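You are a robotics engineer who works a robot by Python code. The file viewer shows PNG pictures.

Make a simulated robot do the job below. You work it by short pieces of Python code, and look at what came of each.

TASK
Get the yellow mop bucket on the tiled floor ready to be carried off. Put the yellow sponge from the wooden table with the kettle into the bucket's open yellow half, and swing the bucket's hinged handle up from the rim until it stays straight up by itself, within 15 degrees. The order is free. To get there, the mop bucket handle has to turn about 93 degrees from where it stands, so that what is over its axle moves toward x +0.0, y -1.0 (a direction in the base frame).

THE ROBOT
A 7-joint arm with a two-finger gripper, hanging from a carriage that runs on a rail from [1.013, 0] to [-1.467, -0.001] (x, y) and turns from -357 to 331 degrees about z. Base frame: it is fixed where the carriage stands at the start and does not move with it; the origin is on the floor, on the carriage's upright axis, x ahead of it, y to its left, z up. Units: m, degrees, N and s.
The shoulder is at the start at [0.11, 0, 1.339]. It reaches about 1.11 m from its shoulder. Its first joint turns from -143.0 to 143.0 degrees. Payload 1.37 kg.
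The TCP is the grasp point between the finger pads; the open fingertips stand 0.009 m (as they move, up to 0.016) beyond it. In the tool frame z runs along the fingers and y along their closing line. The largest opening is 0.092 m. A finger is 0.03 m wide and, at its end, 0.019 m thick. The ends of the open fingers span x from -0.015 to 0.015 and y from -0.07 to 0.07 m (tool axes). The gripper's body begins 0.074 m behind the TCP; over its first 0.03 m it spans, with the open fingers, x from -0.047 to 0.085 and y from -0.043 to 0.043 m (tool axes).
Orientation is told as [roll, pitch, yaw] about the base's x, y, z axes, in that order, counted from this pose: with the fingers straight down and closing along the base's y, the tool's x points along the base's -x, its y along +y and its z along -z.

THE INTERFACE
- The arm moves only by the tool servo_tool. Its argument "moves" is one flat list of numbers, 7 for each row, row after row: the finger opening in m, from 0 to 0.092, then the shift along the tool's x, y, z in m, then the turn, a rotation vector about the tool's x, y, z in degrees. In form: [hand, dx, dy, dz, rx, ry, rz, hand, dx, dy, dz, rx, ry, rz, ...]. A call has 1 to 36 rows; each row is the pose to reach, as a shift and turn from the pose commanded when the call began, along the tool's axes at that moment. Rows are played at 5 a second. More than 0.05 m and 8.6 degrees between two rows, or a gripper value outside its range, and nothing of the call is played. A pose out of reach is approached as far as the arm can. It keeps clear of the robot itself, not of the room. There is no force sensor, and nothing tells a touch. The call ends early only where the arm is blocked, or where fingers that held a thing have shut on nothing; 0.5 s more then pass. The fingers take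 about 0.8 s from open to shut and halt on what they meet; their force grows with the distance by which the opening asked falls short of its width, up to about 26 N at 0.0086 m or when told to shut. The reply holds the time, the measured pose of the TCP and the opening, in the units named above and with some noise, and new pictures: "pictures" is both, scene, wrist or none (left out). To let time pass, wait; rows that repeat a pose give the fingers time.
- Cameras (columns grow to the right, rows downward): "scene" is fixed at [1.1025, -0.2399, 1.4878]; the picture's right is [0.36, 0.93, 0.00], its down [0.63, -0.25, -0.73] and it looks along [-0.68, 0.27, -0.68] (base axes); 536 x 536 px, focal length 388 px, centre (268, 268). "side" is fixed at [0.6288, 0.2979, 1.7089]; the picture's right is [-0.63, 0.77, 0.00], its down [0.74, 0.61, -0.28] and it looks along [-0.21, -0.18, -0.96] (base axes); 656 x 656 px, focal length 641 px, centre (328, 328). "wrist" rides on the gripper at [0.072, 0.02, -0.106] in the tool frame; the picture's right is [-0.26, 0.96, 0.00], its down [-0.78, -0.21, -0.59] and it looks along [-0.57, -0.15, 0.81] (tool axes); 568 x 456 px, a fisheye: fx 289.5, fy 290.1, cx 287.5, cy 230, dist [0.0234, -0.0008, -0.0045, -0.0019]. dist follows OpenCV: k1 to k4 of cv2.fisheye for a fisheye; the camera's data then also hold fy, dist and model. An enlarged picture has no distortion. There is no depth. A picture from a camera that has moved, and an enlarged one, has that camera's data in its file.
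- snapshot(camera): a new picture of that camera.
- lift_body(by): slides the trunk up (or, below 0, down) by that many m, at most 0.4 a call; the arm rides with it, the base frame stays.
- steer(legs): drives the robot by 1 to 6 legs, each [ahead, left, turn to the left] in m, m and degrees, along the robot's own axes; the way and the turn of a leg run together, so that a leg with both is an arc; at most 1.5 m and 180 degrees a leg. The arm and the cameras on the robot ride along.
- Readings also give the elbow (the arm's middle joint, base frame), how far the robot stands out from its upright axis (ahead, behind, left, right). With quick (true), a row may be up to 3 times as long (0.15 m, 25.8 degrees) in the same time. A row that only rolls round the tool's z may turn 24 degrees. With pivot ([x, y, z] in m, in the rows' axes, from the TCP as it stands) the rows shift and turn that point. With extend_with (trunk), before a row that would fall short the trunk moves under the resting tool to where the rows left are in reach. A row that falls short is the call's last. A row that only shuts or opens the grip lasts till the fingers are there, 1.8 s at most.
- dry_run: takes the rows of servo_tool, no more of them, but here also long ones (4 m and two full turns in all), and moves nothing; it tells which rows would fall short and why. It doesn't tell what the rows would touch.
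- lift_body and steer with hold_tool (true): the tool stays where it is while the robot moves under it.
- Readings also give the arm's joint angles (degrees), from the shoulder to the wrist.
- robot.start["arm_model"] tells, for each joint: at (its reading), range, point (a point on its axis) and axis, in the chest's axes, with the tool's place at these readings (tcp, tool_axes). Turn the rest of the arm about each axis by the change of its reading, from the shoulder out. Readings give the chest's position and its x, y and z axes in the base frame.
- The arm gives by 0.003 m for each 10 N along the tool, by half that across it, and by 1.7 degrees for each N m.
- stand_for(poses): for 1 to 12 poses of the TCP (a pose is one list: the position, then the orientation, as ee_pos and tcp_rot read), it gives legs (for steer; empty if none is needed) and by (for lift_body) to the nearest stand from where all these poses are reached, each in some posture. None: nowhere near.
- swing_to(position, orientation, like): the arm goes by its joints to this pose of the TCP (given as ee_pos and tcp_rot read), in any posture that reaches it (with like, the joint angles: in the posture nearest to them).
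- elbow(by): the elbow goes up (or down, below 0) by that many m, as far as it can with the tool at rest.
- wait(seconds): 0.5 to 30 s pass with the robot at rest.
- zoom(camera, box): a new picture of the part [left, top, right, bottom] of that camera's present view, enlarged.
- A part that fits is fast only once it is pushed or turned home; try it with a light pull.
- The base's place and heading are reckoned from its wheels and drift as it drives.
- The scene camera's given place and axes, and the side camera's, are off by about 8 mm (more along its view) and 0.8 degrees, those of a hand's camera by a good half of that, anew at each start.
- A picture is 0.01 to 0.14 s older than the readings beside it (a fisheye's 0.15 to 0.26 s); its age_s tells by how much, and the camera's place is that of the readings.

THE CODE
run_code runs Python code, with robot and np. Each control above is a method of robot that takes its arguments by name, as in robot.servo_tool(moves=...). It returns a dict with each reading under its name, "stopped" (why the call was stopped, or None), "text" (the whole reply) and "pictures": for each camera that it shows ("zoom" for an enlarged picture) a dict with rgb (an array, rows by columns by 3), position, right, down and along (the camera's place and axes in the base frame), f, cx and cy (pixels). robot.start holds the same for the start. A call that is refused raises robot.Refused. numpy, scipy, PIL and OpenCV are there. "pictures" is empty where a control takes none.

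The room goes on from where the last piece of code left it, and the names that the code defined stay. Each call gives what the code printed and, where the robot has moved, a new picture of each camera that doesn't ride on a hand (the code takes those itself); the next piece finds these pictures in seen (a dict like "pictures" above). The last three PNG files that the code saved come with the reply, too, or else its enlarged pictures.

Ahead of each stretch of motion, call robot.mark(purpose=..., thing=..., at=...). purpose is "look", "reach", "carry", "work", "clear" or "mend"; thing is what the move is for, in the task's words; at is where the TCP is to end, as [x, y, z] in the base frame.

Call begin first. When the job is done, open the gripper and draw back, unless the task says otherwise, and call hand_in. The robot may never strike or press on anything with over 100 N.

Request:
begin()

```text
The code runs in /workdir/runs/start0.
time_s: 0.0
ee_pos: [0.7022, -0.3794, 1.1161]
tcp_rot: [0.0, 0.0, 0.0]
width: 0.0918
joint angles: [20.5, 37.4, 7.7, 1.2, -6.4, -38.7, -37.7]
elbow: [0.5251, -0.2424, 1.3429]
trunk travel left (down, up): [-0.331, 0.25]
robot x, y, heading: [-0.0007, -0.0028, 0.3]
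stands out: [0.771, 0.14, 0.1, 0.451]
chest position: [-0.0008, -0.0, 1.2538]
chest axes: [[1.0, 0.0, 0.0], [0.0, 1.0, 0.0], [0.0, 0.0, 1.0]]
at 0 s; pictures: scene, side
```

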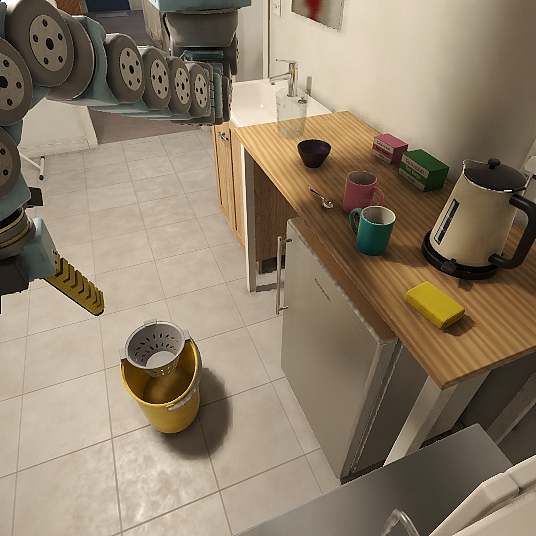

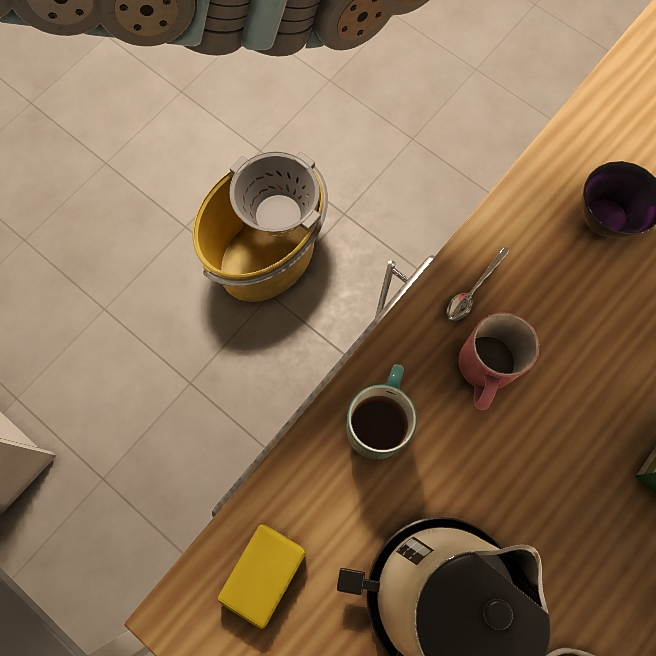

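```python
s=robot.start
for k,v in s.items():
    if k not in('pictures','text'): print(k,v)
for c,p in s['pictures'].items(): print(c,{k:v for k,v in p.items() if k!='rgb'})
from PIL import Image
import cv2
z1=robot.zoom(camera='side',box=[180,135,350,305])['pictures']['zoom']
z2=robot.zoom(camera='scene',box=[100,310,230,440])['pictures']['zoom']
w0=robot.snapshot(camera='wrist')['pictures']['wrist']
for n,p in(('z1',z1),('z2',z2),('w0',w0)):
    Image.fromarray(p['rgb']).save(n+'.png'); print(n,p['rgb'].shape,{k:v for k,v in p.items() if k!='rgb'})
```

```text
stopped None
time_s 0.0
ee_pos [0.7022, -0.3794, 1.1161]
tcp_rot [0.0, 0.0, 0.0]
width 0.0918
joint angles [20.5, 37.4, 7.7, 1.2, -6.4, -38.7, -37.7]
elbow [0.5251, -0.2424, 1.3429]
trunk travel left (down, up) [-0.331, 0.25]
robot x, y, heading [-0.0007, -0.0028, 0.3]
stands out [0.771, 0.14, 0.1, 0.451]
chest position [-0.0008, -0.0, 1.2538]
chest axes [[1.0, 0.0, 0.0], [0.0, 1.0, 0.0], [0.0, 0.0, 1.0]]
arm_model {'at': [20.55, 37.43, 7.69, 1.18, -6.42, -38.71, -37.66], 'range': [[-141.0, 141.0], [-24.0, 37.0], [-36.0, 36.0], [-17.0, 37.0], [-164.0, 164.0], [-39.0, 39.0], [-172.0, 172.0]], 'point': [[0.11, 0.0, 0.085], [0.2104, -0.0376, -0.0719], [0.3248, -0.0903, -0.0204], [0.5241, -0.2421, 0.0871], [0.5726, -0.2795, 0.1171], [0.7023, -0.3797, 0.0759], [0.7023, -0.3796, 0.0159]], 'axis': [[0.0, 0.0, -1.0], [-1.0529, -2.8092, 0.0], [0.7106, -0.2663, -1.8504], [-2.2725, -3.267, -0.4025], [0.7106, -0.5486, 0.4406], [-1.833, -2.3749, -0.0006], [0.0001, 0.0002, -1.0]], 'slides': [False, False, False, False, False, False, False], 'tcp': [0.7023, -0.3796, -0.1371], 'tool_axes': [[-1.0, 0.0001, -0.0001], [0.0001, 1.0, 0.0002], [0.0001, 0.0002, -1.0]]}
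scene {'position': array([ 1.1025, -0.2399,  1.4878]), 'right': array([0.3629, 0.9318, 0.    ]), 'down': array([ 0.6334, -0.2467, -0.7335]), 'along': array([-0.6835,  0.2662, -0.6797]), 'f': 388.4, 'cx': 268.0, 'cy': 268.0, 'age_s': 0.091}
wrist {'position': array([ 0.6303, -0.3602,  1.2233]), 'right': array([ 0.2624,  0.9649, -0.    ]), 'down': array([ 0.78  , -0.2121,  0.5887]), 'along': array([ 0.5681, -0.1546, -0.8083]), 'f': 289.5, 'cx': 287.5, 'cy': 230.0, 'fy': 290.1, 'dist': array([ 0.0234, -0.0008, -0.0045, -0.0019]), 'model': 'fisheye', 'age_s': 0.224}
side {'position': array([0.6288, 0.2979, 1.7089]), 'right': array([-0.6347,  0.7727,  0.    ]), 'down': array([ 0.7422,  0.6097, -0.2781]), 'along': array([-0.2149, -0.1765, -0.9606]), 'f': 641.1, 'cx': 328.0, 'cy': 328.0, 'age_s': 0.069}
z1 (656, 656, 3) {'position': array([0.6288, 0.2979, 1.7089]), 'right': array([-0.6347,  0.7727,  0.    ]), 'down': array([ 0.7422,  0.6097, -0.2781]), 'along': array([-0.2149, -0.1765, -0.9606]), 'f': 2473.8, 'cx': 571.1, 'cy': 744.8, 'age_s': 0.069}
z2 (536, 536, 3) {'position': array([ 1.1025, -0.2399,  1.4878]), 'right': array([0.3629, 0.9318, 0.    ]), 'down': array([ 0.6334, -0.2467, -0.7335]), 'along': array([-0.6835,  0.2662, -0.6797]), 'f': 1601.2, 'cx': 692.7, 'cy': -173.2, 'age_s': 0.091}
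w0 (456, 568, 3) {'position': array([ 0.6303, -0.3602,  1.2233]), 'right': array([ 0.2624,  0.9649, -0.    ]), 'down': array([ 0.78  , -0.2121,  0.5887]), 'along': array([ 0.5681, -0.1546, -0.8083]), 'f': 289.5, 'cx': 287.5, 'cy': 230.0, 'fy': 290.1, 'dist': array([ 0.0234, -0.0008, -0.0045, -0.0019]), 'model': 'fisheye', 'age_s': 0.224}
at 0 s; pictures: z1.png, z2.png, w0.png
```

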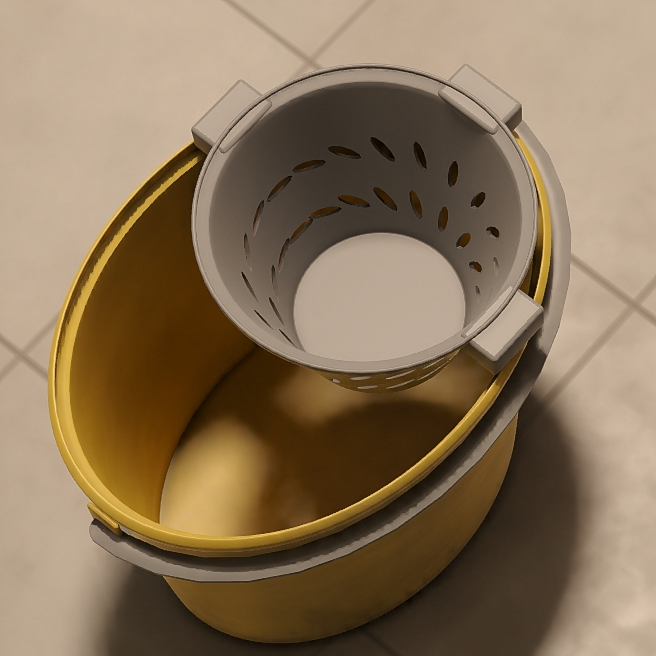

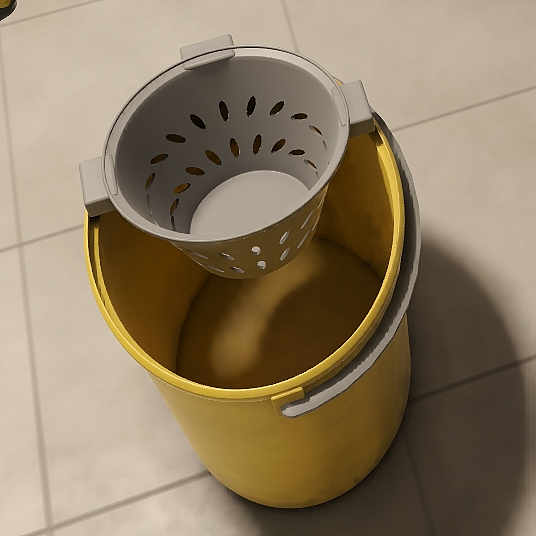

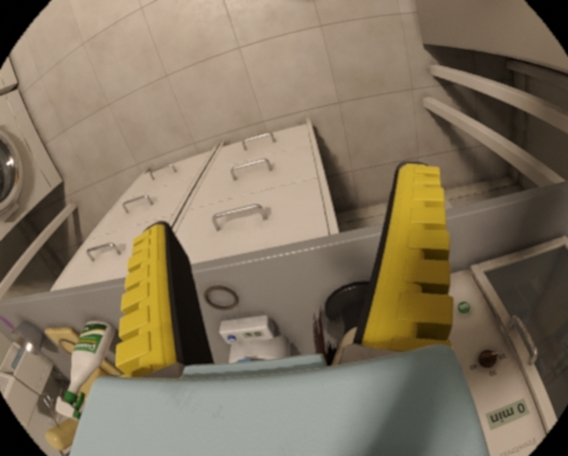

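```python
def save(p,n): Image.fromarray(p['rgb']).save(n+'.png')
def Z(c,b): return robot.zoom(camera=c,box=b)['pictures']['zoom']
z3=Z('side',[200,515,325,640]); z4=Z('scene',[390,260,480,350]); z5=Z('side',[190,200,300,310])
save(z3,'z3');save(z4,'z4');save(z5,'z5')
def ray(p,u,v):
    if p.get('model')=='fisheye':
        K=np.array([[p['f'],0,p['cx']],[0,p['fy'],p['cy']],[0,0,1.]])
        x,y=cv2.fisheye.undistortPoints(np.array([[[u,v]]],float),K,np.array(p['dist'],float))[0,0]
    else:
        x=(u-p['cx'])/p['f'];y=(v-p['cy'])/p.get('fy',p['f'])
    d=x*np.array(p['right'])+y*np.array(p['down'])+np.array(p['along'])
    return np.array(p['position']),d/np.linalg.norm(d)
def tri(*obs):
    A=np.zeros((3,3));b=np.zeros(3);R=[ray(*o) for o in obs]
    for o,d in R:
        M=np.eye(3)-np.outer(d,d);A+=M;b+=M@o
    x=np.linalg.solve(A,b)
    return x.round(4),[round(float(np.linalg.norm(np.cross(x-o,d))),4) for o,d in R]
def onz(p,u,v,z):
    o,d=ray(p,u,v);return o+d*(z-o[2])/d[2]
def proj(p,X):
    X=np.atleast_2d(X)-np.array(p['position'])
    c=np.stack([X@p['right'],X@p['down'],X@p['along']],1)
    if p.get('model')=='fisheye':
        r=np.hypot(c[:,0],c[:,1]);th=np.arctan2(r,c[:,2]);k=p['dist']
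        td=th*(1+k[0]*th**2+k[1]*th**4+k[2]*th**6+k[3]*th**8)
        return np.stack([p['f']*td*c[:,0]/r+p['cx'],p['fy']*td*c[:,1]/r+p['cy']],1)
    return np.stack([p['f']*c[:,0]/c[:,2]+p['cx'],p.get('fy',p['f'])*c[:,1]/c[:,2]+p['cy']],1)
```

```text
at 0 s; pictures: z3.png, z4.png, z5.png
```

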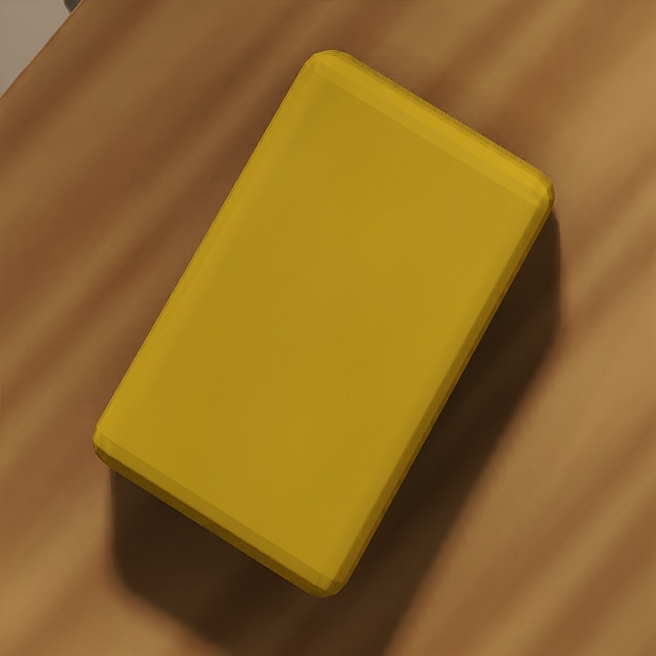

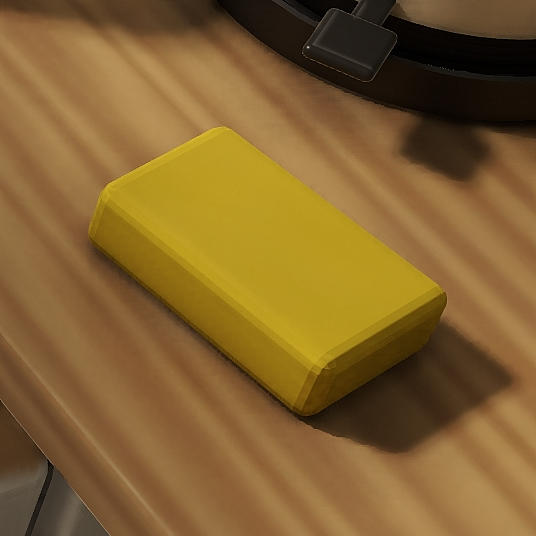

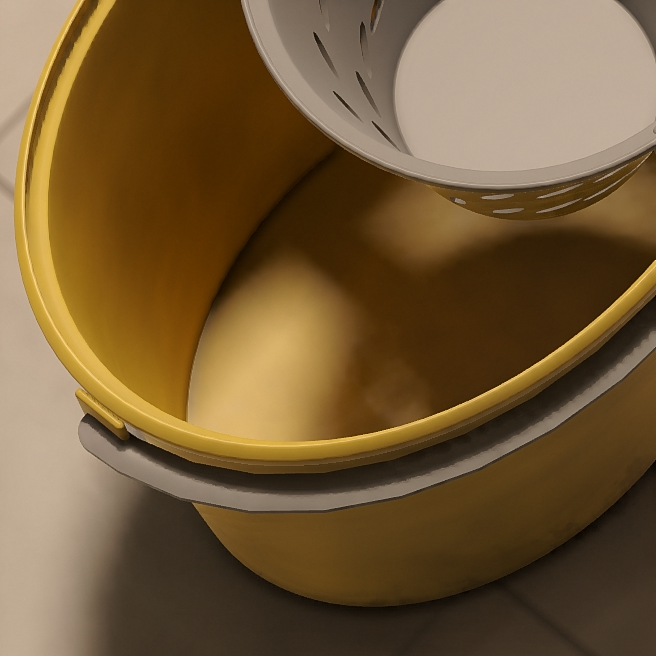

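```python
S=s['pictures']['scene'];D=s['pictures']['side']
for n,a,b in [('sp -x -y',(318,52),(104,186)),('sp -x +y',(550,192),(224,125)),('sp +x+y',(332,592),(447,292)),('sp +x-y',(95,440),(320,370))]:
    print(n,tri((z3,*a),(z4,*b)))
print('table corner',tri((D,125,623),(S,442,384)))
print('kettle switch',tri((D,351,581),(z4,350,40)))
print('teal',tri((D,381,419),(S,377,215)))
print('pink',tri((D,505,344),(S,361,178)))
print('spoon',tri((D,460,306),(S,327,204)))
print('bowl',tri((D,622,198),(S,314,147)))
for n,a,b in [('clip -y',(222,112),(92,182)),('clip -x',(487,92),(207,47)),('clip +y',(508,329),(357,103)),('hinge plate',(104,516),(287,395)),('handle end',(97,533),(289,410)),('wringer floor',(379,307),(250,215)),('wringer rim',(364,217),(226,146))]:
    print(n,tri((z1,*a),(z2,*b)))
print('tiles',tri((D,193,384),(S,219,491)))
for uv in [(193,384),(105,312),(105,479),(276,299),(183,92),(20,403),(33,103),(412,139),(474,68)]: print(uv,onz(D,*uv,0).round(3))
for uv in [(219,491),(111,436),(108,370),(21,395),(18,471),(271,382)]: print(uv,onz(S,*uv,0).round(3))
big=Image.fromarray(S['rgb']).resize((1072,1072),Image.LANCZOS);big.save('S.png')
```

```text
sp -x -y (array([0.6869, 0.2401, 0.8992]), [0.0049, 0.0049])
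sp -x +y (array([0.6762, 0.3008, 0.8977]), [0.0052, 0.0052])
sp +x+y (array([0.7703, 0.3174, 0.9001]), [0.0051, 0.0051])
sp +x-y (array([0.781 , 0.2562, 0.8984]), [0.0048, 0.0048])
table corner (array([0.8775, 0.1856, 0.8671]), [0.0058, 0.0058])
kettle switch (array([0.6656, 0.3626, 0.9097]), [0.0059, 0.0059])
teal (array([0.5026, 0.2734, 0.9621]), [0.0072, 0.0072])
pink (array([0.3343, 0.3334, 0.9562]), [0.0071, 0.0071])
spoon (array([0.2965, 0.2598, 0.8685]), [0.0059, 0.0059])
bowl (array([0.0441, 0.3405, 0.9126]), [0.0075, 0.0075])
clip -y (array([ 0.1028, -0.4388,  0.2391]), [0.0075, 0.0075])
clip -x (array([-0.0248, -0.3147,  0.2331]), [0.0085, 0.0085])
clip +y (array([ 0.102 , -0.1901,  0.2378]), [0.0085, 0.0085])
hinge plate (array([ 0.363 , -0.3127,  0.2161]), [0.0067, 0.0067])
handle end (array([ 0.372 , -0.3134,  0.2059]), [0.0079, 0.0079])
wringer floor (array([ 0.1016, -0.3143,  0.1134]), [0.0106, 0.0106])
wringer rim (array([ 0.0981, -0.318 ,  0.2287]), [0.0069, 0.0069])
tiles (array([ 0.5934, -0.2238, -0.0647]), [0.0087, 0.0087])
(193, 384) [ 0.6   -0.198  0.   ]
(105, 312) [ 0.606 -0.527 -0.   ]
(105, 479) [ 0.93  -0.205 -0.   ]
(276, 299) [ 0.274 -0.183  0.   ]
(183, 92) [-0.057 -0.848  0.   ]
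(20, 403) [ 0.933 -0.522  0.   ]
(33, 103) [ 0.266 -1.179  0.   ]
(412, 139) [-0.377 -0.198  0.   ]
(474, 68) [-0.702 -0.202  0.   ]
(219, 491) [ 0.608 -0.23   0.   ]
(111, 436) [ 0.272 -0.564  0.   ]
(108, 370) [-0.035 -0.551  0.   ]
(21, 395) [-0.042 -0.898  0.   ]
(18, 471) [ 0.282 -0.887  0.   ]
(271, 382) [0.28  0.094 0.   ]
at 0 s; pictures: S.png
```

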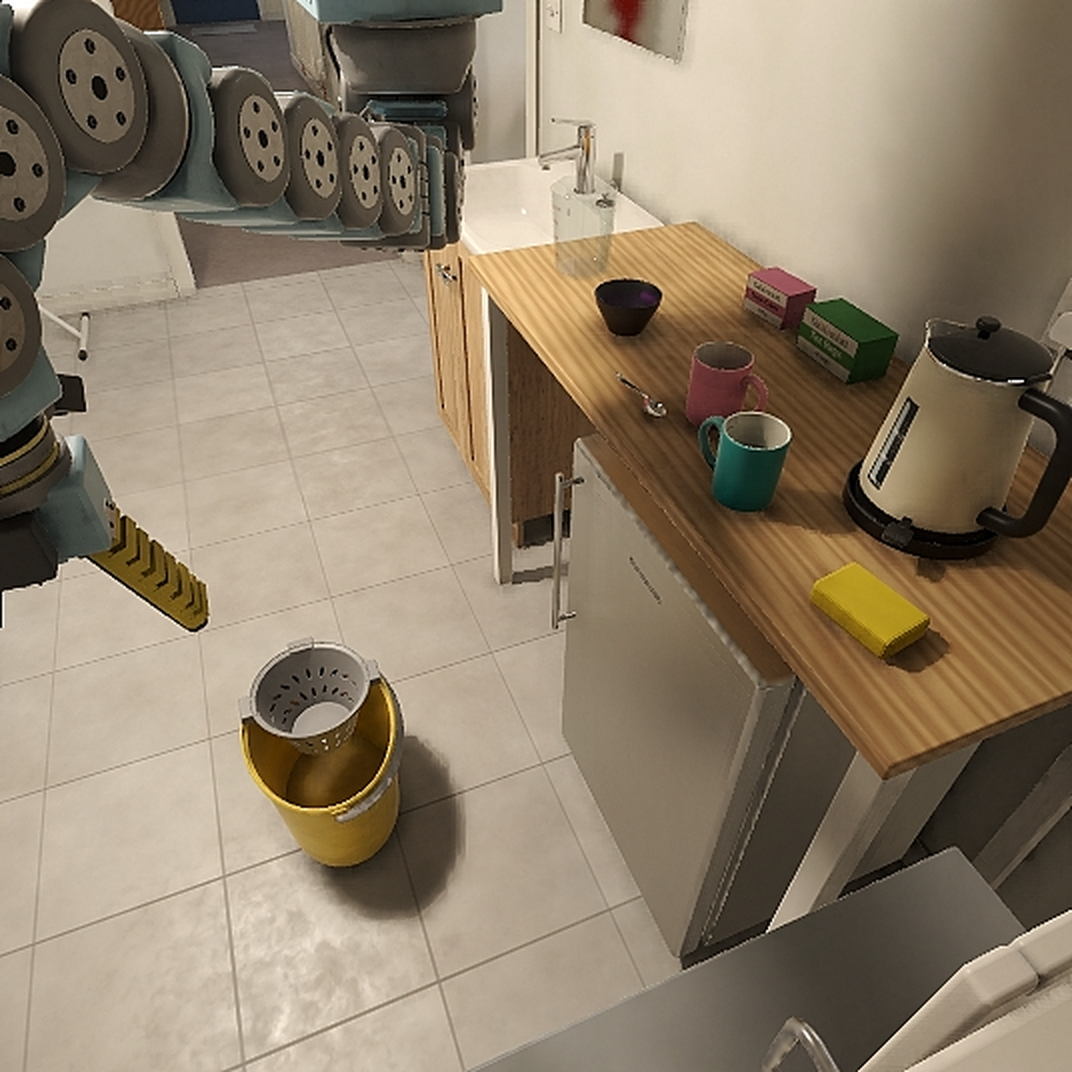

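```python
from scipy.spatial.transform import Rotation as Rot
from scipy.optimize import least_squares
from scipy import ndimage as ni
def ortho(p,x0,x1,y0,y1,z,res):
    xs=np.arange(x0,x1,res);ys=np.arange(y1,y0,-res)
    X,Y=np.meshgrid(xs,ys);uv=proj(p,np.stack([X.ravel(),Y.ravel(),np.full(X.size,z)],1)).reshape(X.shape+(2,)).astype(np.float32)
    return cv2.remap(p['rgb'],uv[...,0]-.5,uv[...,1]-.5,cv2.INTER_CUBIC)
ims=[ortho(p,-0.9,1.3,-1.3,0.4,0,0.003) for p in(S,D,w0)]
for i,im in enumerate(ims): Image.fromarray(im).save(f'o{i}.png')
```

```text
at 0 s; pictures: o0.png, o1.png, o2.png
```

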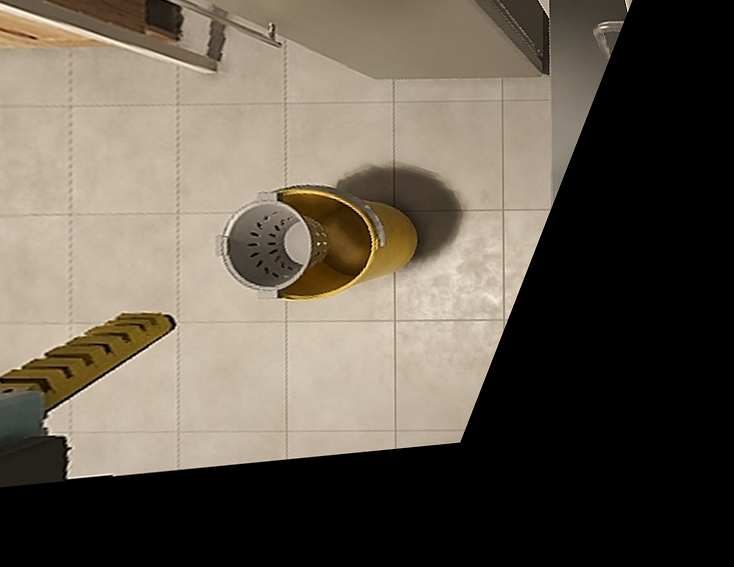

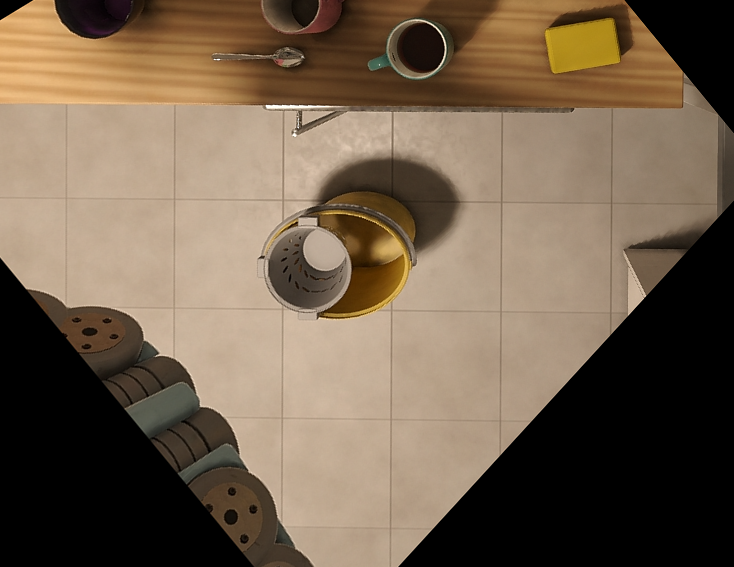

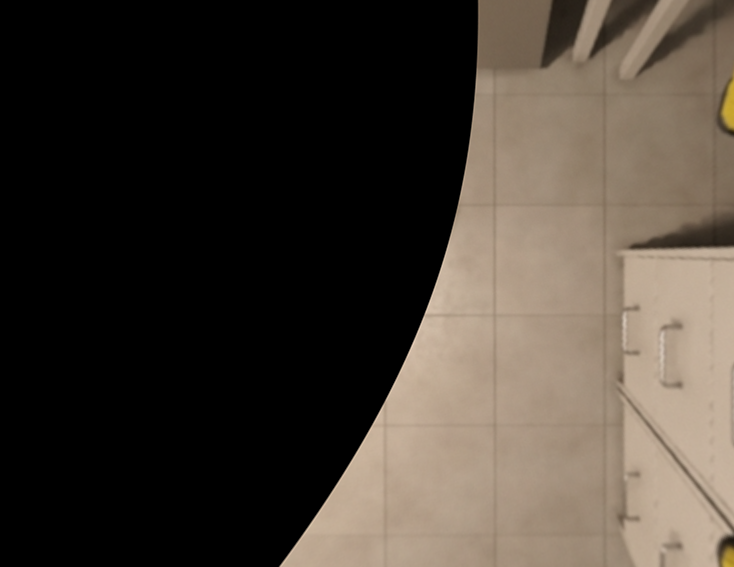

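```python
def gridpts(p,gx,gy,pitch=0.328,irange=range(-5,3),jrange=range(-3,2),win=0.025):
    res=0.002;x0,x1,y0,y1=-1.2,1.3,-1.3,0.4
    o=ortho(p,x0,x1,y0,y1,0,res).astype(float);g=o.mean(2)
    sat=(o.max(2)-o.min(2))/(o.max(2)+1)
    out=[]
    n=int(win/res)
    def test(patch,sp):
        if patch.size==0 or patch.min()<70 or sp.max()>0.33: return None
        if patch.std()>9: return None
        pr=patch.mean(0);pr2=ni.gaussian_filter1d(pr,1.2)-ni.gaussian_filter1d(pr,6)
        k=np.argmin(pr2)
        if k<3 or k>len(pr)-4 or pr2[k]>-2.5: return None
        a,b,c=pr2[k-1:k+2];return k+0.5*(a-c)/(a-2*b+c)
    for i in irange:
        c=int(round((gx+i*pitch-x0)/res))
        if c-n<0 or c+n>=g.shape[1]: continue
        for r in range(0,g.shape[0]-20,20):
            k=test(g[r:r+20,c-n:c+n+1],sat[r:r+20,c-n:c+n+1])
            if k is not None: out.append((0,i,*proj(p,[x0+(c-n+k)*res,y1-(r+9.5)*res,0])[0]))
    for j in jrange:
        r=int(round((y1-(gy+j*pitch))/res))
        if r-n<0 or r+n>=g.shape[0]: continue
        for c in range(0,g.shape[1]-20,20):
            k=test(g[r-n:r+n+1,c:c+20].T,sat[r-n:r+n+1,c:c+20])
            if k is not None: out.append((1,j,*proj(p,[x0+(c+9.5)*res,y1-(r-n+k)*res,0])[0]))
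    return np.array(out)
G=[gridpts(S,0.61,-0.232,0.326),gridpts(D,0.603,-0.2,0.327),gridpts(w0,0.585,-0.215,0.33)]
print([len(g) for g in G])
def pert(p,d):
    q=dict(p);R=Rot.from_rotvec(d[3:]).as_matrix()
    q['position']=np.array(p['position'])+d[:3]
    for k in('right','down','along'): q[k]=R@np.array(p[k])
    return q
def rays(p,uv):
    uv=np.asarray(uv,float)
    if p.get('model')=='fisheye':
        K=np.array([[p['f'],0,p['cx']],[0,p['fy'],p['cy']],[0,0,1.]])
        xy=cv2.fisheye.undistortPoints(np.ascontiguousarray(uv[None]),K,np.array(p['dist'],float))[0]
    else: xy=(uv-[p['cx'],p['cy']])/[p['f'],p.get('fy',p['f'])]
    d=xy[:,:1]*p['right']+xy[:,1:]*p['down']+p['along']
    return d/np.linalg.norm(d,axis=1)[:,None]
def onzs(p,uv,z):
    d=rays(p,uv);o=np.array(p['position']);return o+d*((z-o[2])/d[:,2])[:,None]
pairs=[((z3,318,52),(z4,104,186)),((z3,550,192),(z4,224,125)),((z3,332,592),(z4,447,292)),((z3,95,440),(z4,320,370)),((z1,222,112),(z2,92,182)),((z1,487,92),(z2,207,47)),((z1,508,329),(z2,357,103)),((D,460,306),(S,327,204))]
def resid(v):
    r=[]
    gx,gy,pi,th=v[18:22]
    for c,(p,g) in enumerate(zip((S,D,w0),G)):
        d=v[6*c:6*c+6];q=pert(p,d);X=onzs(q,g[:,2:],0)
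        a=(X[:,0]-gx)*np.cos(th)+(X[:,1]-gy)*np.sin(th);b=-(X[:,0]-gx)*np.sin(th)+(X[:,1]-gy)*np.cos(th)
        r.append((np.where(g[:,0]==0,a,b)-g[:,1]*pi)/0.001)
        k=0.55 if c==2 else 1
        r.append(d[:3]/(0.006*k));r.append(d[3:]/np.radians(0.5*k))
    for a,b in pairs:
        o1,d1=ray(pert(a[0],v[6:12]),*a[1:]);o2,d2=ray(pert(b[0],v[:6]),*b[1:]);n=np.cross(d1,d2);r.append([(o1-o2)@n/np.linalg.norm(n)/0.0015])
    return np.concatenate(r)
v0=np.zeros(22);v0[18:]=[0.6,-0.215,0.328,0]
sol=least_squares(resid,v0,loss='soft_l1',x_scale=0.01);V=sol.x
for c in range(3): print(V[6*c:6*c+3].round(4),np.degrees(V[6*c+3:6*c+6]).round(2))
print(V[18:],np.median(abs(sol.fun)))
cS=lambda p:pert(p,V[:6]);cD=lambda p:pert(p,V[6:12])
for a,b in pairs+[((z1,104,516),(z2,287,395)),((z1,97,533),(z2,289,410)),((D,125,623),(S,442,384)),((D,351,581),(z4,350,40))]: print(tri((cD(a[0]),*a[1:]),(cS(b[0]),*b[1:])))
```

```text
[169, 151, 162]
[ 0.0015 -0.0048 -0.001 ] [ 0.44  0.69 -0.34]
[ 0.001  -0.0042  0.0019] [-0.28  0.64  0.52]
[-0.0008  0.0029 -0.0017] [-0.37 -0.41  0.07]
[ 0.58995769 -0.21965561  0.33017434  0.00334245] 0.2856761730284929
(array([0.6827, 0.2365, 0.9098]), [0.0002, 0.0002])
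(array([0.6719, 0.2966, 0.9087]), [0.0004, 0.0004])
(array([0.7651, 0.3137, 0.9086]), [0.0004, 0.0004])
(array([0.7758, 0.2529, 0.9066]), [0.0001, 0.0001])
(array([ 0.1137, -0.428 ,  0.2886]), [0.0005, 0.0005])
(array([-0.0101, -0.3073,  0.2854]), [0.0003, 0.0003])
(array([ 0.1107, -0.1868,  0.285 ]), [0.0001, 0.0001])
(array([0.2999, 0.2537, 0.8905]), [0.0004, 0.0004])
(array([ 0.3639, -0.3066,  0.2581]), [0.0003, 0.0003])
(array([ 0.3726, -0.3073,  0.2479]), [0.0009, 0.0009])
(array([0.8716, 0.183 , 0.8733]), [0.0016, 0.0016])
(array([0.6613, 0.358 , 0.9208]), [0.0002, 0.0002])
at 0 s; pictures: none, as the robot has not moved
```

```python
z6=cD(Z('side',[260,195,345,280]));z7=cS(Z('scene',[155,355,215,415]));z8=cS(Z('scene',[165,325,215,375]))
save(z6,'z6');save(z7,'z7');save(z8,'z8')
```

```text
at 0 s; pictures: z6.png, z7.png, z8.png
```

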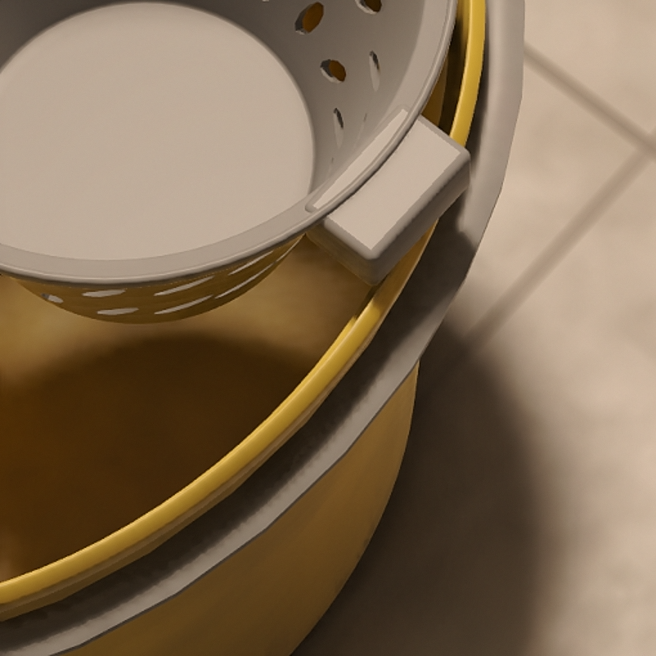

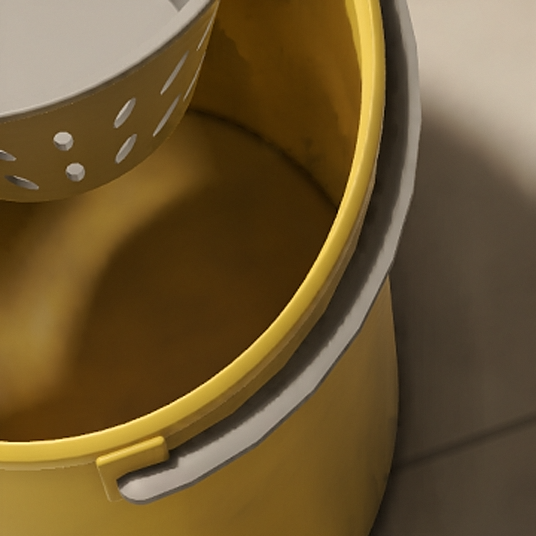

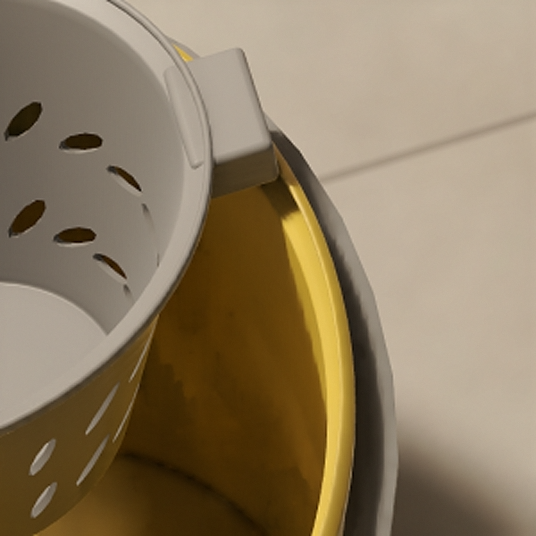

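```python
Z1=cD(z1);Z2=cS(z2)
def grid(im,x0,x1,y0,y1,res,step=0.05):
    im=im.copy()
    for x in np.arange(np.ceil(x0/step)*step,x1,step):
        c=int(round((x-x0)/res));im[::3,c]=(0,255,255);cv2.putText(im,f'{x:.2f}',(c+2,12),0,0.4,(255,0,0),1)
    for y in np.arange(np.ceil(y0/step+1e-6)*step,y1,step):
        r=min(int(round((y1-y)/res)),im.shape[0]-1);im[r,::3]=(0,255,255);cv2.putText(im,f'{y:.2f}',(2,r-2),0,0.4,(255,0,0),1)
    return im
B=(-0.06,0.42,-0.47,-0.12)
def og(p,z,B=B,res=0.0005,step=0.05): return grid(ortho(p,*B,z,res),*B,res,step)
Image.fromarray(np.vstack([og(Z1,0.265),og(Z2,0.265)])).save('a.png')
Image.fromarray(np.vstack([og(Z1,0.243),og(Z2,0.243)])).save('b.png')
```

```text
at 0 s; pictures: a.png, b.png
```

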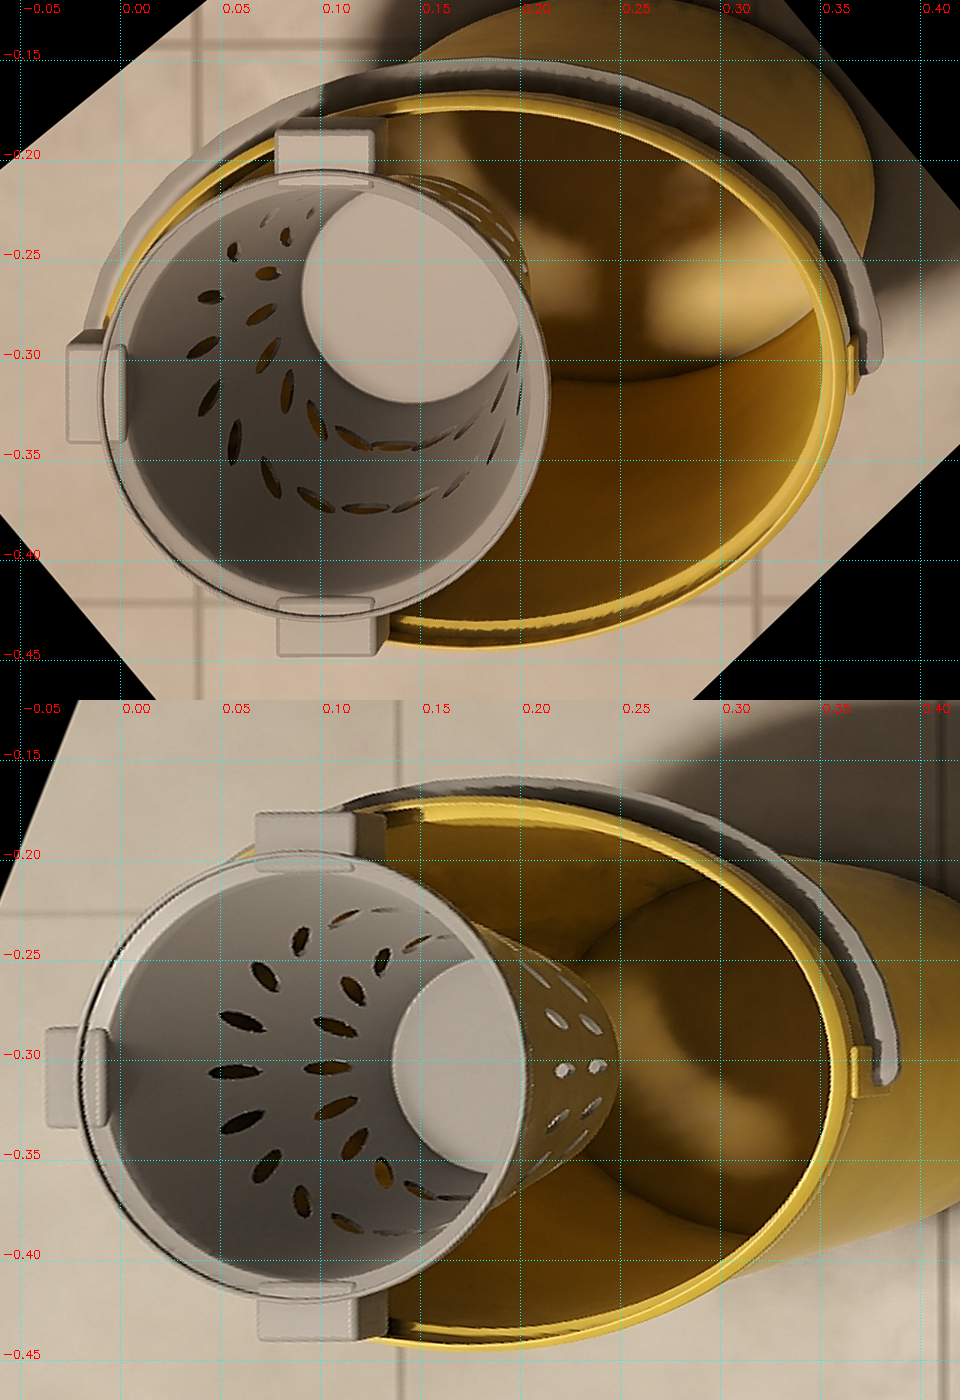

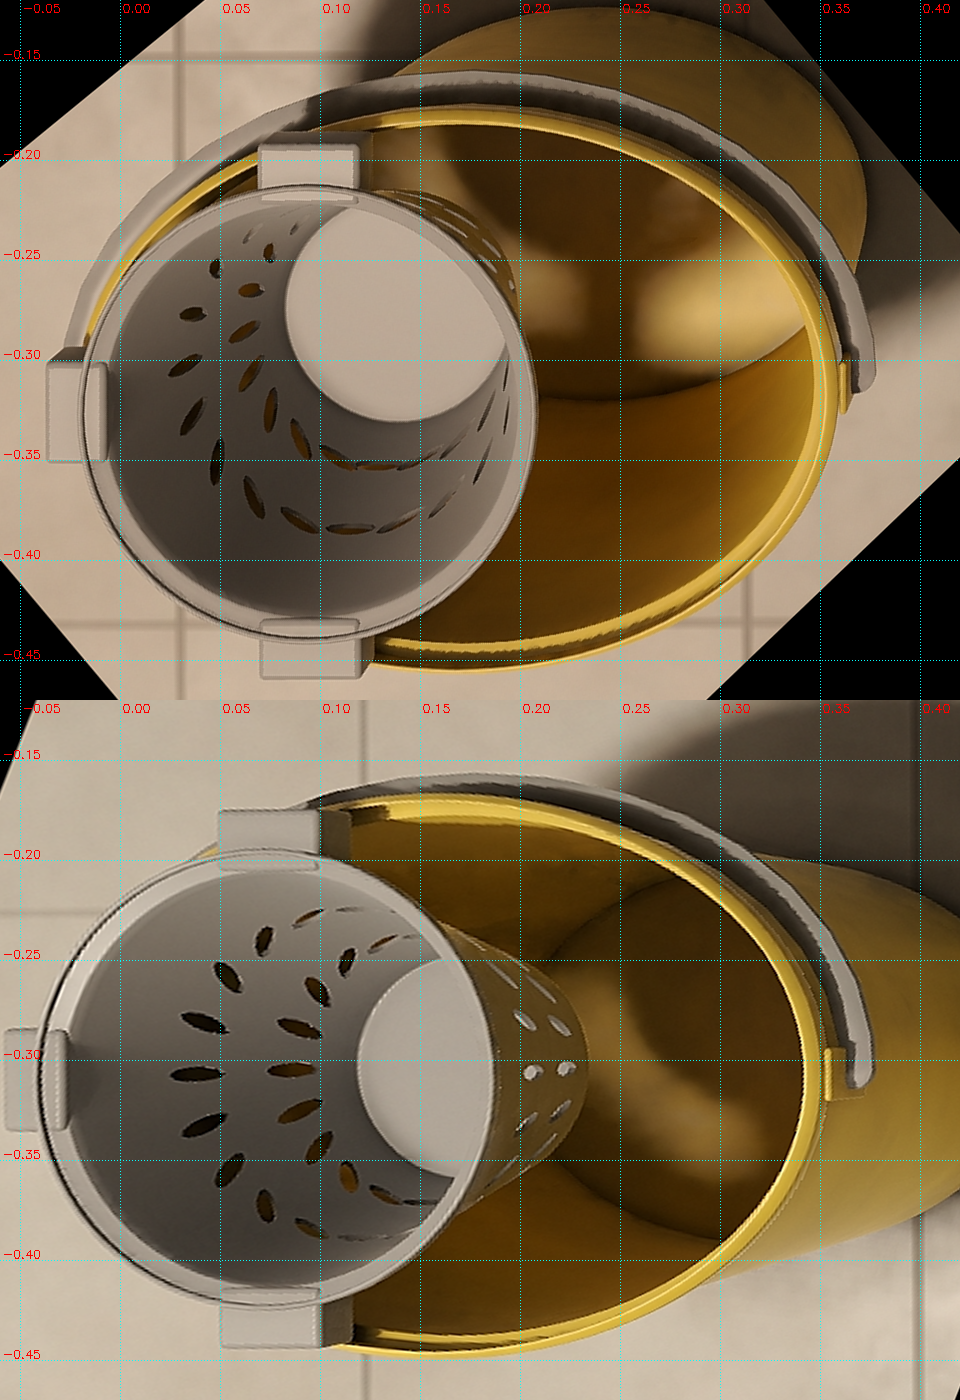

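```python
g=cS(Z('scene',[0,170,160,330]));save(g,'g')
AM=s['arm_model']
R0=np.diag([-1.,1,-1])
def Rof(rpy): return Rot.from_euler('xyz',rpy,degrees=True).as_matrix()@R0
def rpy(R): return Rot.from_matrix(R@R0).as_euler('xyz',degrees=True)
def fk(q,chest=(0,0,1.2538),head=0):
    R=Rot.from_euler('z',head,degrees=True).as_matrix();t=np.array(chest,float);pts=[]
    for i in range(7):
        p=np.array(AM['point'][i]);Ri=Rot.from_rotvec(np.array(AM['axis'][i])*np.radians(q[i]-AM['at'][i])).as_matrix()
        pts.append(R@p+t);t=t+R@(p-Ri@p);R=R@Ri
    return R@np.array(AM['tcp'])+t,R@np.array(AM['tool_axes']).T,np.array(pts)
def rows(poses,p0,Rc):
    out=[]
    for w,p,R in poses: out+=[float(w),*(Rc.T@(np.array(p)-p0)),*Rot.from_matrix(Rc.T@R).as_rotvec(degrees=True)]
    return [float(x) for x in out]
P0=np.array(s['ee_pos']);RC=Rof(s['tcp_rot'])
print(robot.dry_run(moves=rows([(0.092,[0.72,0.0,1.06],Rof([0,0,5])),(0.092,[0.724,0.275,0.99],Rof([0,0,10])),(0.092,[0.724,0.275,0.895],Rof([0,0,10]))],P0,RC))['text'])
for poses in ([[0.285,-0.307,0.2,0,0,0]],[[0.285,-0.307,0.1,0,0,90]],[[0.18,-0.16,0.237,-90,0,0]],[[0.18,-0.16,0.237,-70,0,0]],[[0.285,-0.307,0.2,0,0,0],[0.18,-0.16,0.237,-75,0,0],[0.18,-0.307,0.39,0,0,0]]):
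    r=robot.stand_for(poses=poses);print(poses,r['text'] if r else r)
print(Rof([-90,0,0]).round(2))
```

```text
every row is in reach
[[0.285, -0.307, 0.2, 0, 0, 0]] legs: []
by: -0.3
[[0.285, -0.307, 0.1, 0, 0, 90]] legs: [[0.0746, 0.0, 0.0]]
by: -0.3
[[0.18, -0.16, 0.237, -90, 0, 0]] legs: []
by: -0.3
[[0.18, -0.16, 0.237, -70, 0, 0]] legs: []
by: -0.3
[[0.285, -0.307, 0.2, 0, 0, 0], [0.18, -0.16, 0.237, -75, 0, 0], [0.18, -0.307, 0.39, 0, 0, 0]] legs: []
by: -0.3
[[-1.  0.  0.]
 [ 0.  0. -1.]
 [ 0. -1. -0.]]
at 0 s; pictures: scene, side, g.png
```

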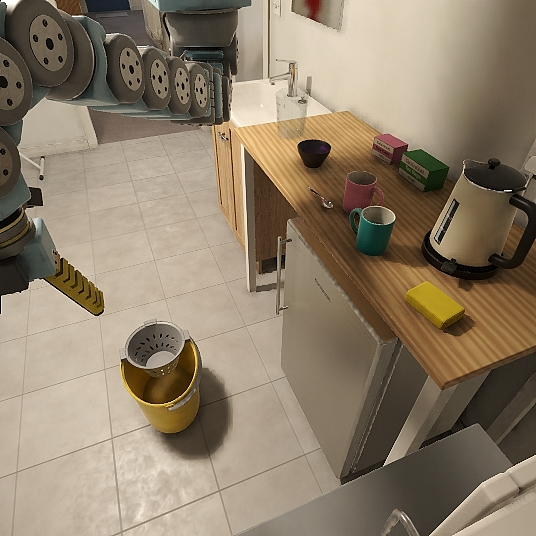

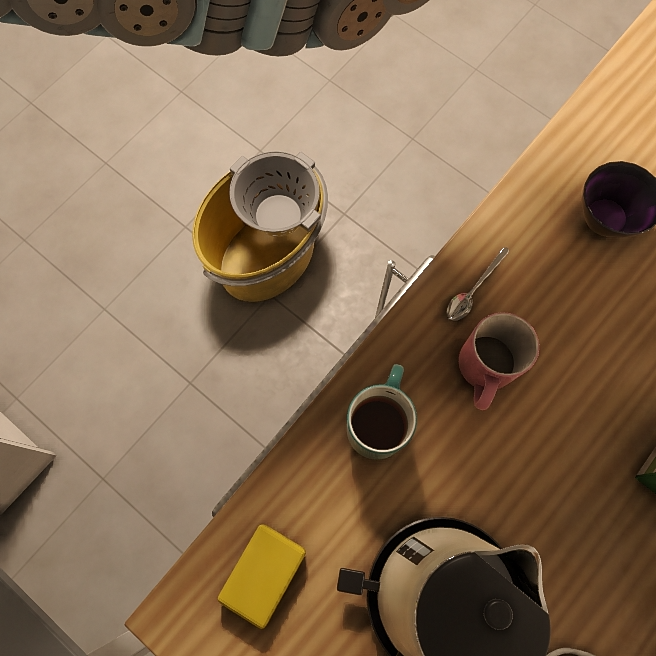

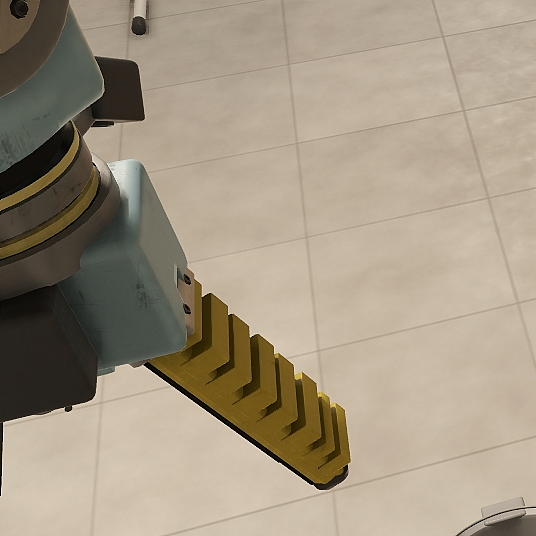

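```python
from scipy.interpolate import CubicSpline,PchipInterpolator
from scipy.spatial.transform import RotationSpline
CP=P0.copy();CR=RC.copy();CW=0.092
def path(wps,step=0.04,ang=7,ease=True,start=None):
    w0_,p0,r0=start if start else (CW,CP,CR)
    W=[w0_]+[w[0] for w in wps];P=np.array([p0]+[w[1] for w in wps],float);Rs=Rot.from_matrix([r0]+[w[2] for w in wps])
    d=[max(np.linalg.norm(P[i+1]-P[i])/step,np.degrees((Rs[i].inv()*Rs[i+1]).magnitude())/ang,0.3) for i in range(len(wps))]
    t=np.r_[0,np.cumsum(d)];T=t[-1]
    ps=PchipInterpolator(t,P);rv=PchipInterpolator(t,(Rs*Rs[0].inv()).as_rotvec())
    n=int(np.ceil(T))+(2 if ease and T>2 else 0)
    v=np.ones(n)
    if ease and n>=5: v[[0,-1]]=0.35;v[[1,-2]]=0.72
    u=np.minimum(np.cumsum(v)/v.sum()*T,T)
    return [(float(np.interp(x,t,W)),ps(x),(Rot.from_rotvec(rv(x))*Rs[0]).as_matrix()) for x in u]
def chk(poses):
    P=np.array([CP]+[p[1] for p in poses]);Rs=Rot.from_matrix([CR]+[p[2] for p in poses])
    print(len(poses),'rows, max step',np.linalg.norm(np.diff(P,axis=0),axis=1).max().round(4),np.degrees((Rs[:-1].inv()*Rs[1:]).magnitude()).max().round(2))
    t=robot.dry_run(moves=rows(poses,CP,CR))['text'];print(t);return t.startswith('every row')
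def show(r): print({k:v for k,v in r.items() if k not in('pictures','text','chest axes')})
def go(poses,pictures='wrist',**kw):
    global CP,CR,CW,last
    r=robot.servo_tool(moves=rows(poses,CP,CR),pictures=pictures,**kw);last=r
    CW,CP,CR=poses[-1][0],np.array(poses[-1][1]),poses[-1][2]
    show(r)
    if r['stopped'] or np.linalg.norm(CP-r['ee_pos'])>0.006: print('!!',r['text'])
    return r
Rs_=Rof([0,0,10.2])
pp=path([(0.092,[0.74,-0.03,1.07],Rof([0,0,6])),(0.09,[0.727,0.23,1.01],Rs_),(0.088,[0.724,0.275,0.955],Rs_)],step=0.042)
if chk(pp):
    robot.mark(purpose='reach',thing='yellow sponge',at=[0.724,0.275,0.897])
    r=go(pp);w1=r['pictures']['wrist'];w1=robot.snapshot(camera='wrist')['pictures']['wrist']
    Image.fromarray(w1['rgb']).resize((1136,912),Image.LANCZOS).save('w1.png')
```

```text
19 rows, max step 0.0429 0.84
every row is in reach
{'stopped': None, 'time_s': 4.3, 'ee_pos': [0.7244, 0.2748, 0.9563], 'tcp_rot': [0.1, 0.0, 10.4], 'width': 0.0886, 'joint angles': [-65.5, 33.1, 27.6, 1.6, -7.7, -33.8, -1.3], 'elbow': [0.498, 0.2386, 1.2263], "joints allow a turn about the tool's z of": [170.0, -170.0], 'trunk travel left (down, up)': [-0.331, 0.25], 'robot x, y, heading': [-0.0007, -0.0028, 0.3], 'stands out': [0.784, 0.14, 0.345, 0.116], 'chest position': [0.0006, 0.0002, 1.2539]}
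at 4 s; pictures: scene, side, w1.png
```

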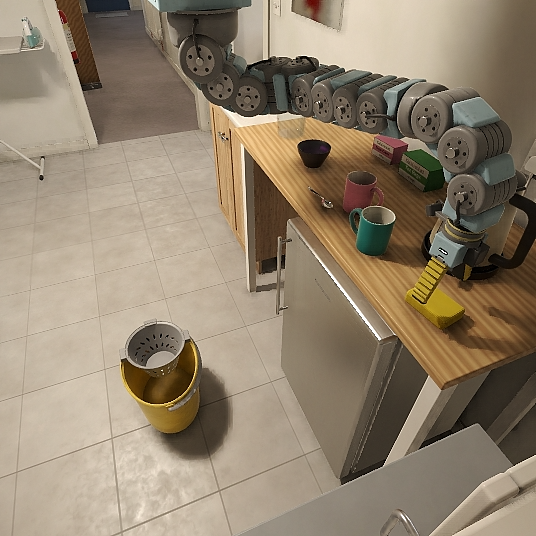

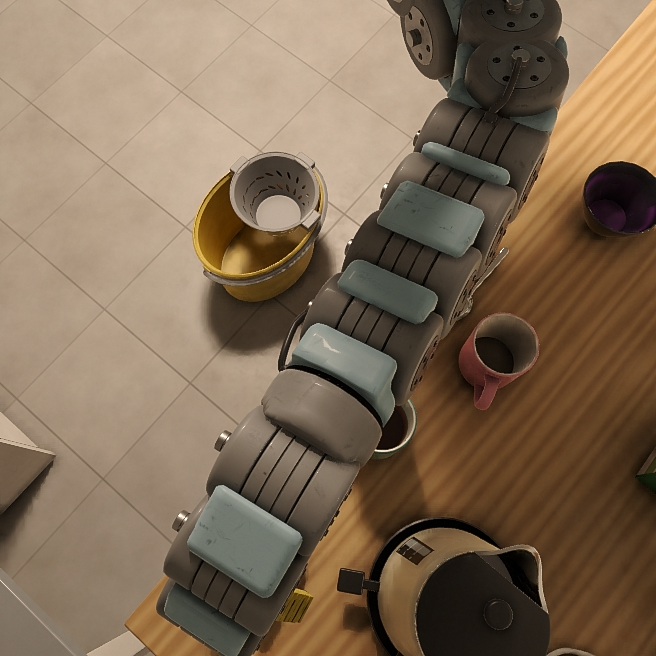

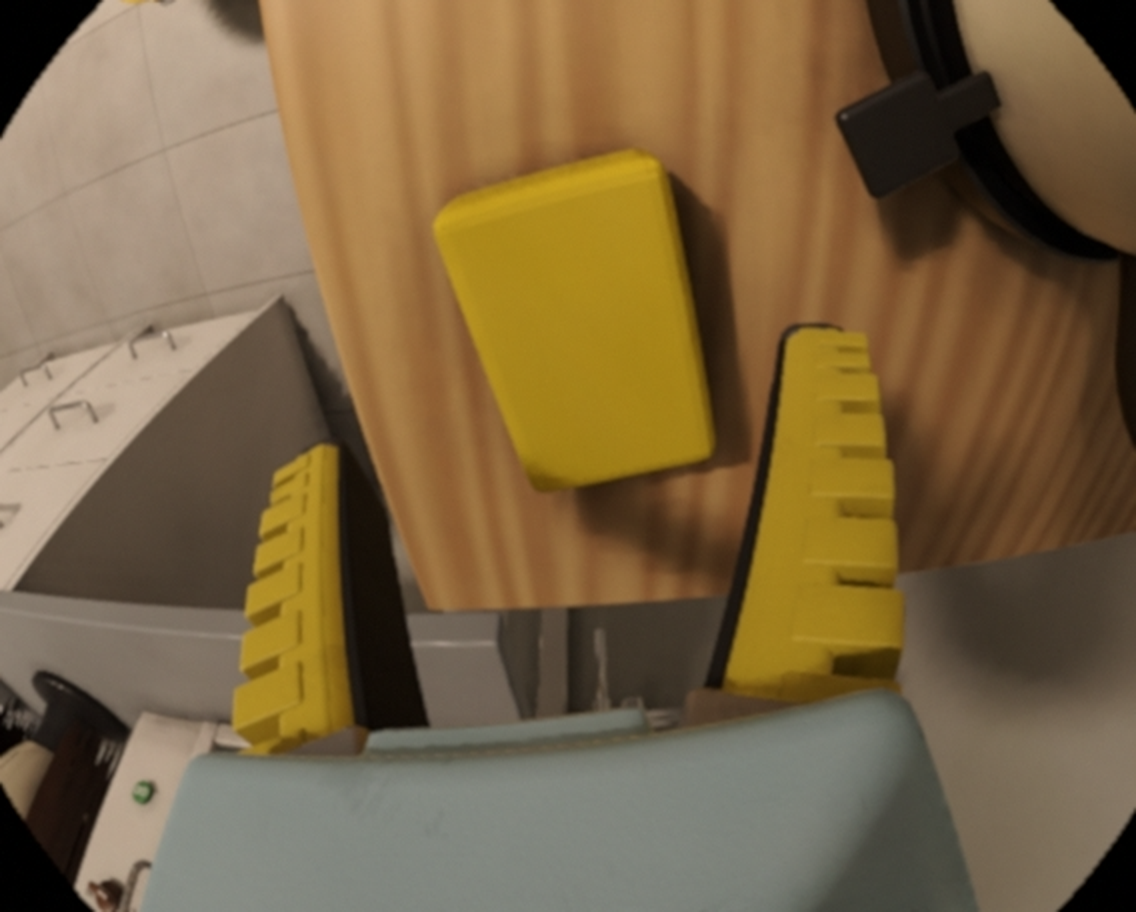

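```python
dWt=R0.T@V[12:15];dWr=R0.T@V[15:18]
Cw=R0.T@np.stack([w0['right'],w0['down'],w0['along']],1)
def toolR(p): return np.stack([p['right'],p['down'],p['along']],1)@Cw.T
def cW(p,R=None):
    R=toolR(p) if R is None else R
    return pert(p,np.r_[R@dWt,R@dWr])
W1=cW(w1)
for (a,b),c in zip(pairs[:4],[(438,228),(660,168),(711,455),(535,489)]):
    print(tri((cD(a[0]),*a[1:]),(cS(b[0]),*b[1:]),(W1,c[0]/2,c[1]/2)),onz(W1,c[0]/2,c[1]/2,0.908).round(4))
print('corner',tri((cD(D),125,623),(cS(S),442,384),(W1,428/2,609/2)))
print('sponge bottom',tri((cS(z4),303,415),(cD(z3),100,455)))
g=cS(Z('scene',[390,170,536,335]));save(g,'g')
Image.fromarray(og(W1,0.908,(0.62,0.9,0.15,0.42),0.0004,0.02)).save('a.png')
```

```text
(array([0.682 , 0.2394, 0.9064]), [0.0034, 0.0014, 0.0039]) [0.682  0.2438 0.908 ]
(array([0.6713, 0.2993, 0.9074]), [0.003, 0.0009, 0.0037]) [0.6712 0.303  0.908 ]
(array([0.7643, 0.3162, 0.9069]), [0.0028, 0.0004, 0.003]) [0.763  0.3189 0.908 ]
(array([0.7755, 0.2555, 0.9044]), [0.0028, 0.001, 0.0033]) [0.7727 0.2593 0.908 ]
corner (array([0.8727, 0.1847, 0.8745]), [0.0007, 0.0038, 0.0044])
sponge bottom (array([0.7794, 0.2535, 0.8864]), [0.002, 0.002])
Traceback (most recent call last):
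  File "code10", line 13, in <module>
    Image.fromarray(og(W1,0.908,(0.62,0.9,0.15,0.42),0.0004,0.02)).save('a.png')
                    ~~^^^^^^^^^^^^^^^^^^^^^^^^^^^^^^^^^^^^^^^^^^^
  File "code7", line 10, in og
    def og(p,z,B=B,res=0.0005,step=0.05): return grid(ortho(p,*B,z,res),*B,res,step)
                                                 ~~~~^^^^^^^^^^^^^^^^^^^^^^^^^^^^^^^
  File "code7", line 5, in grid
    c=int(round((x-x0)/res));im[::3,c]=(0,255,255);cv2.putText(im,f'{x:.2f}',(c+2,12),0,0.4,(255,0,0),1)
                             ~~^^^^^^^
IndexError: index 700 is out of bounds for axis 1 with size 700
at 4 s; pictures: g.png
```

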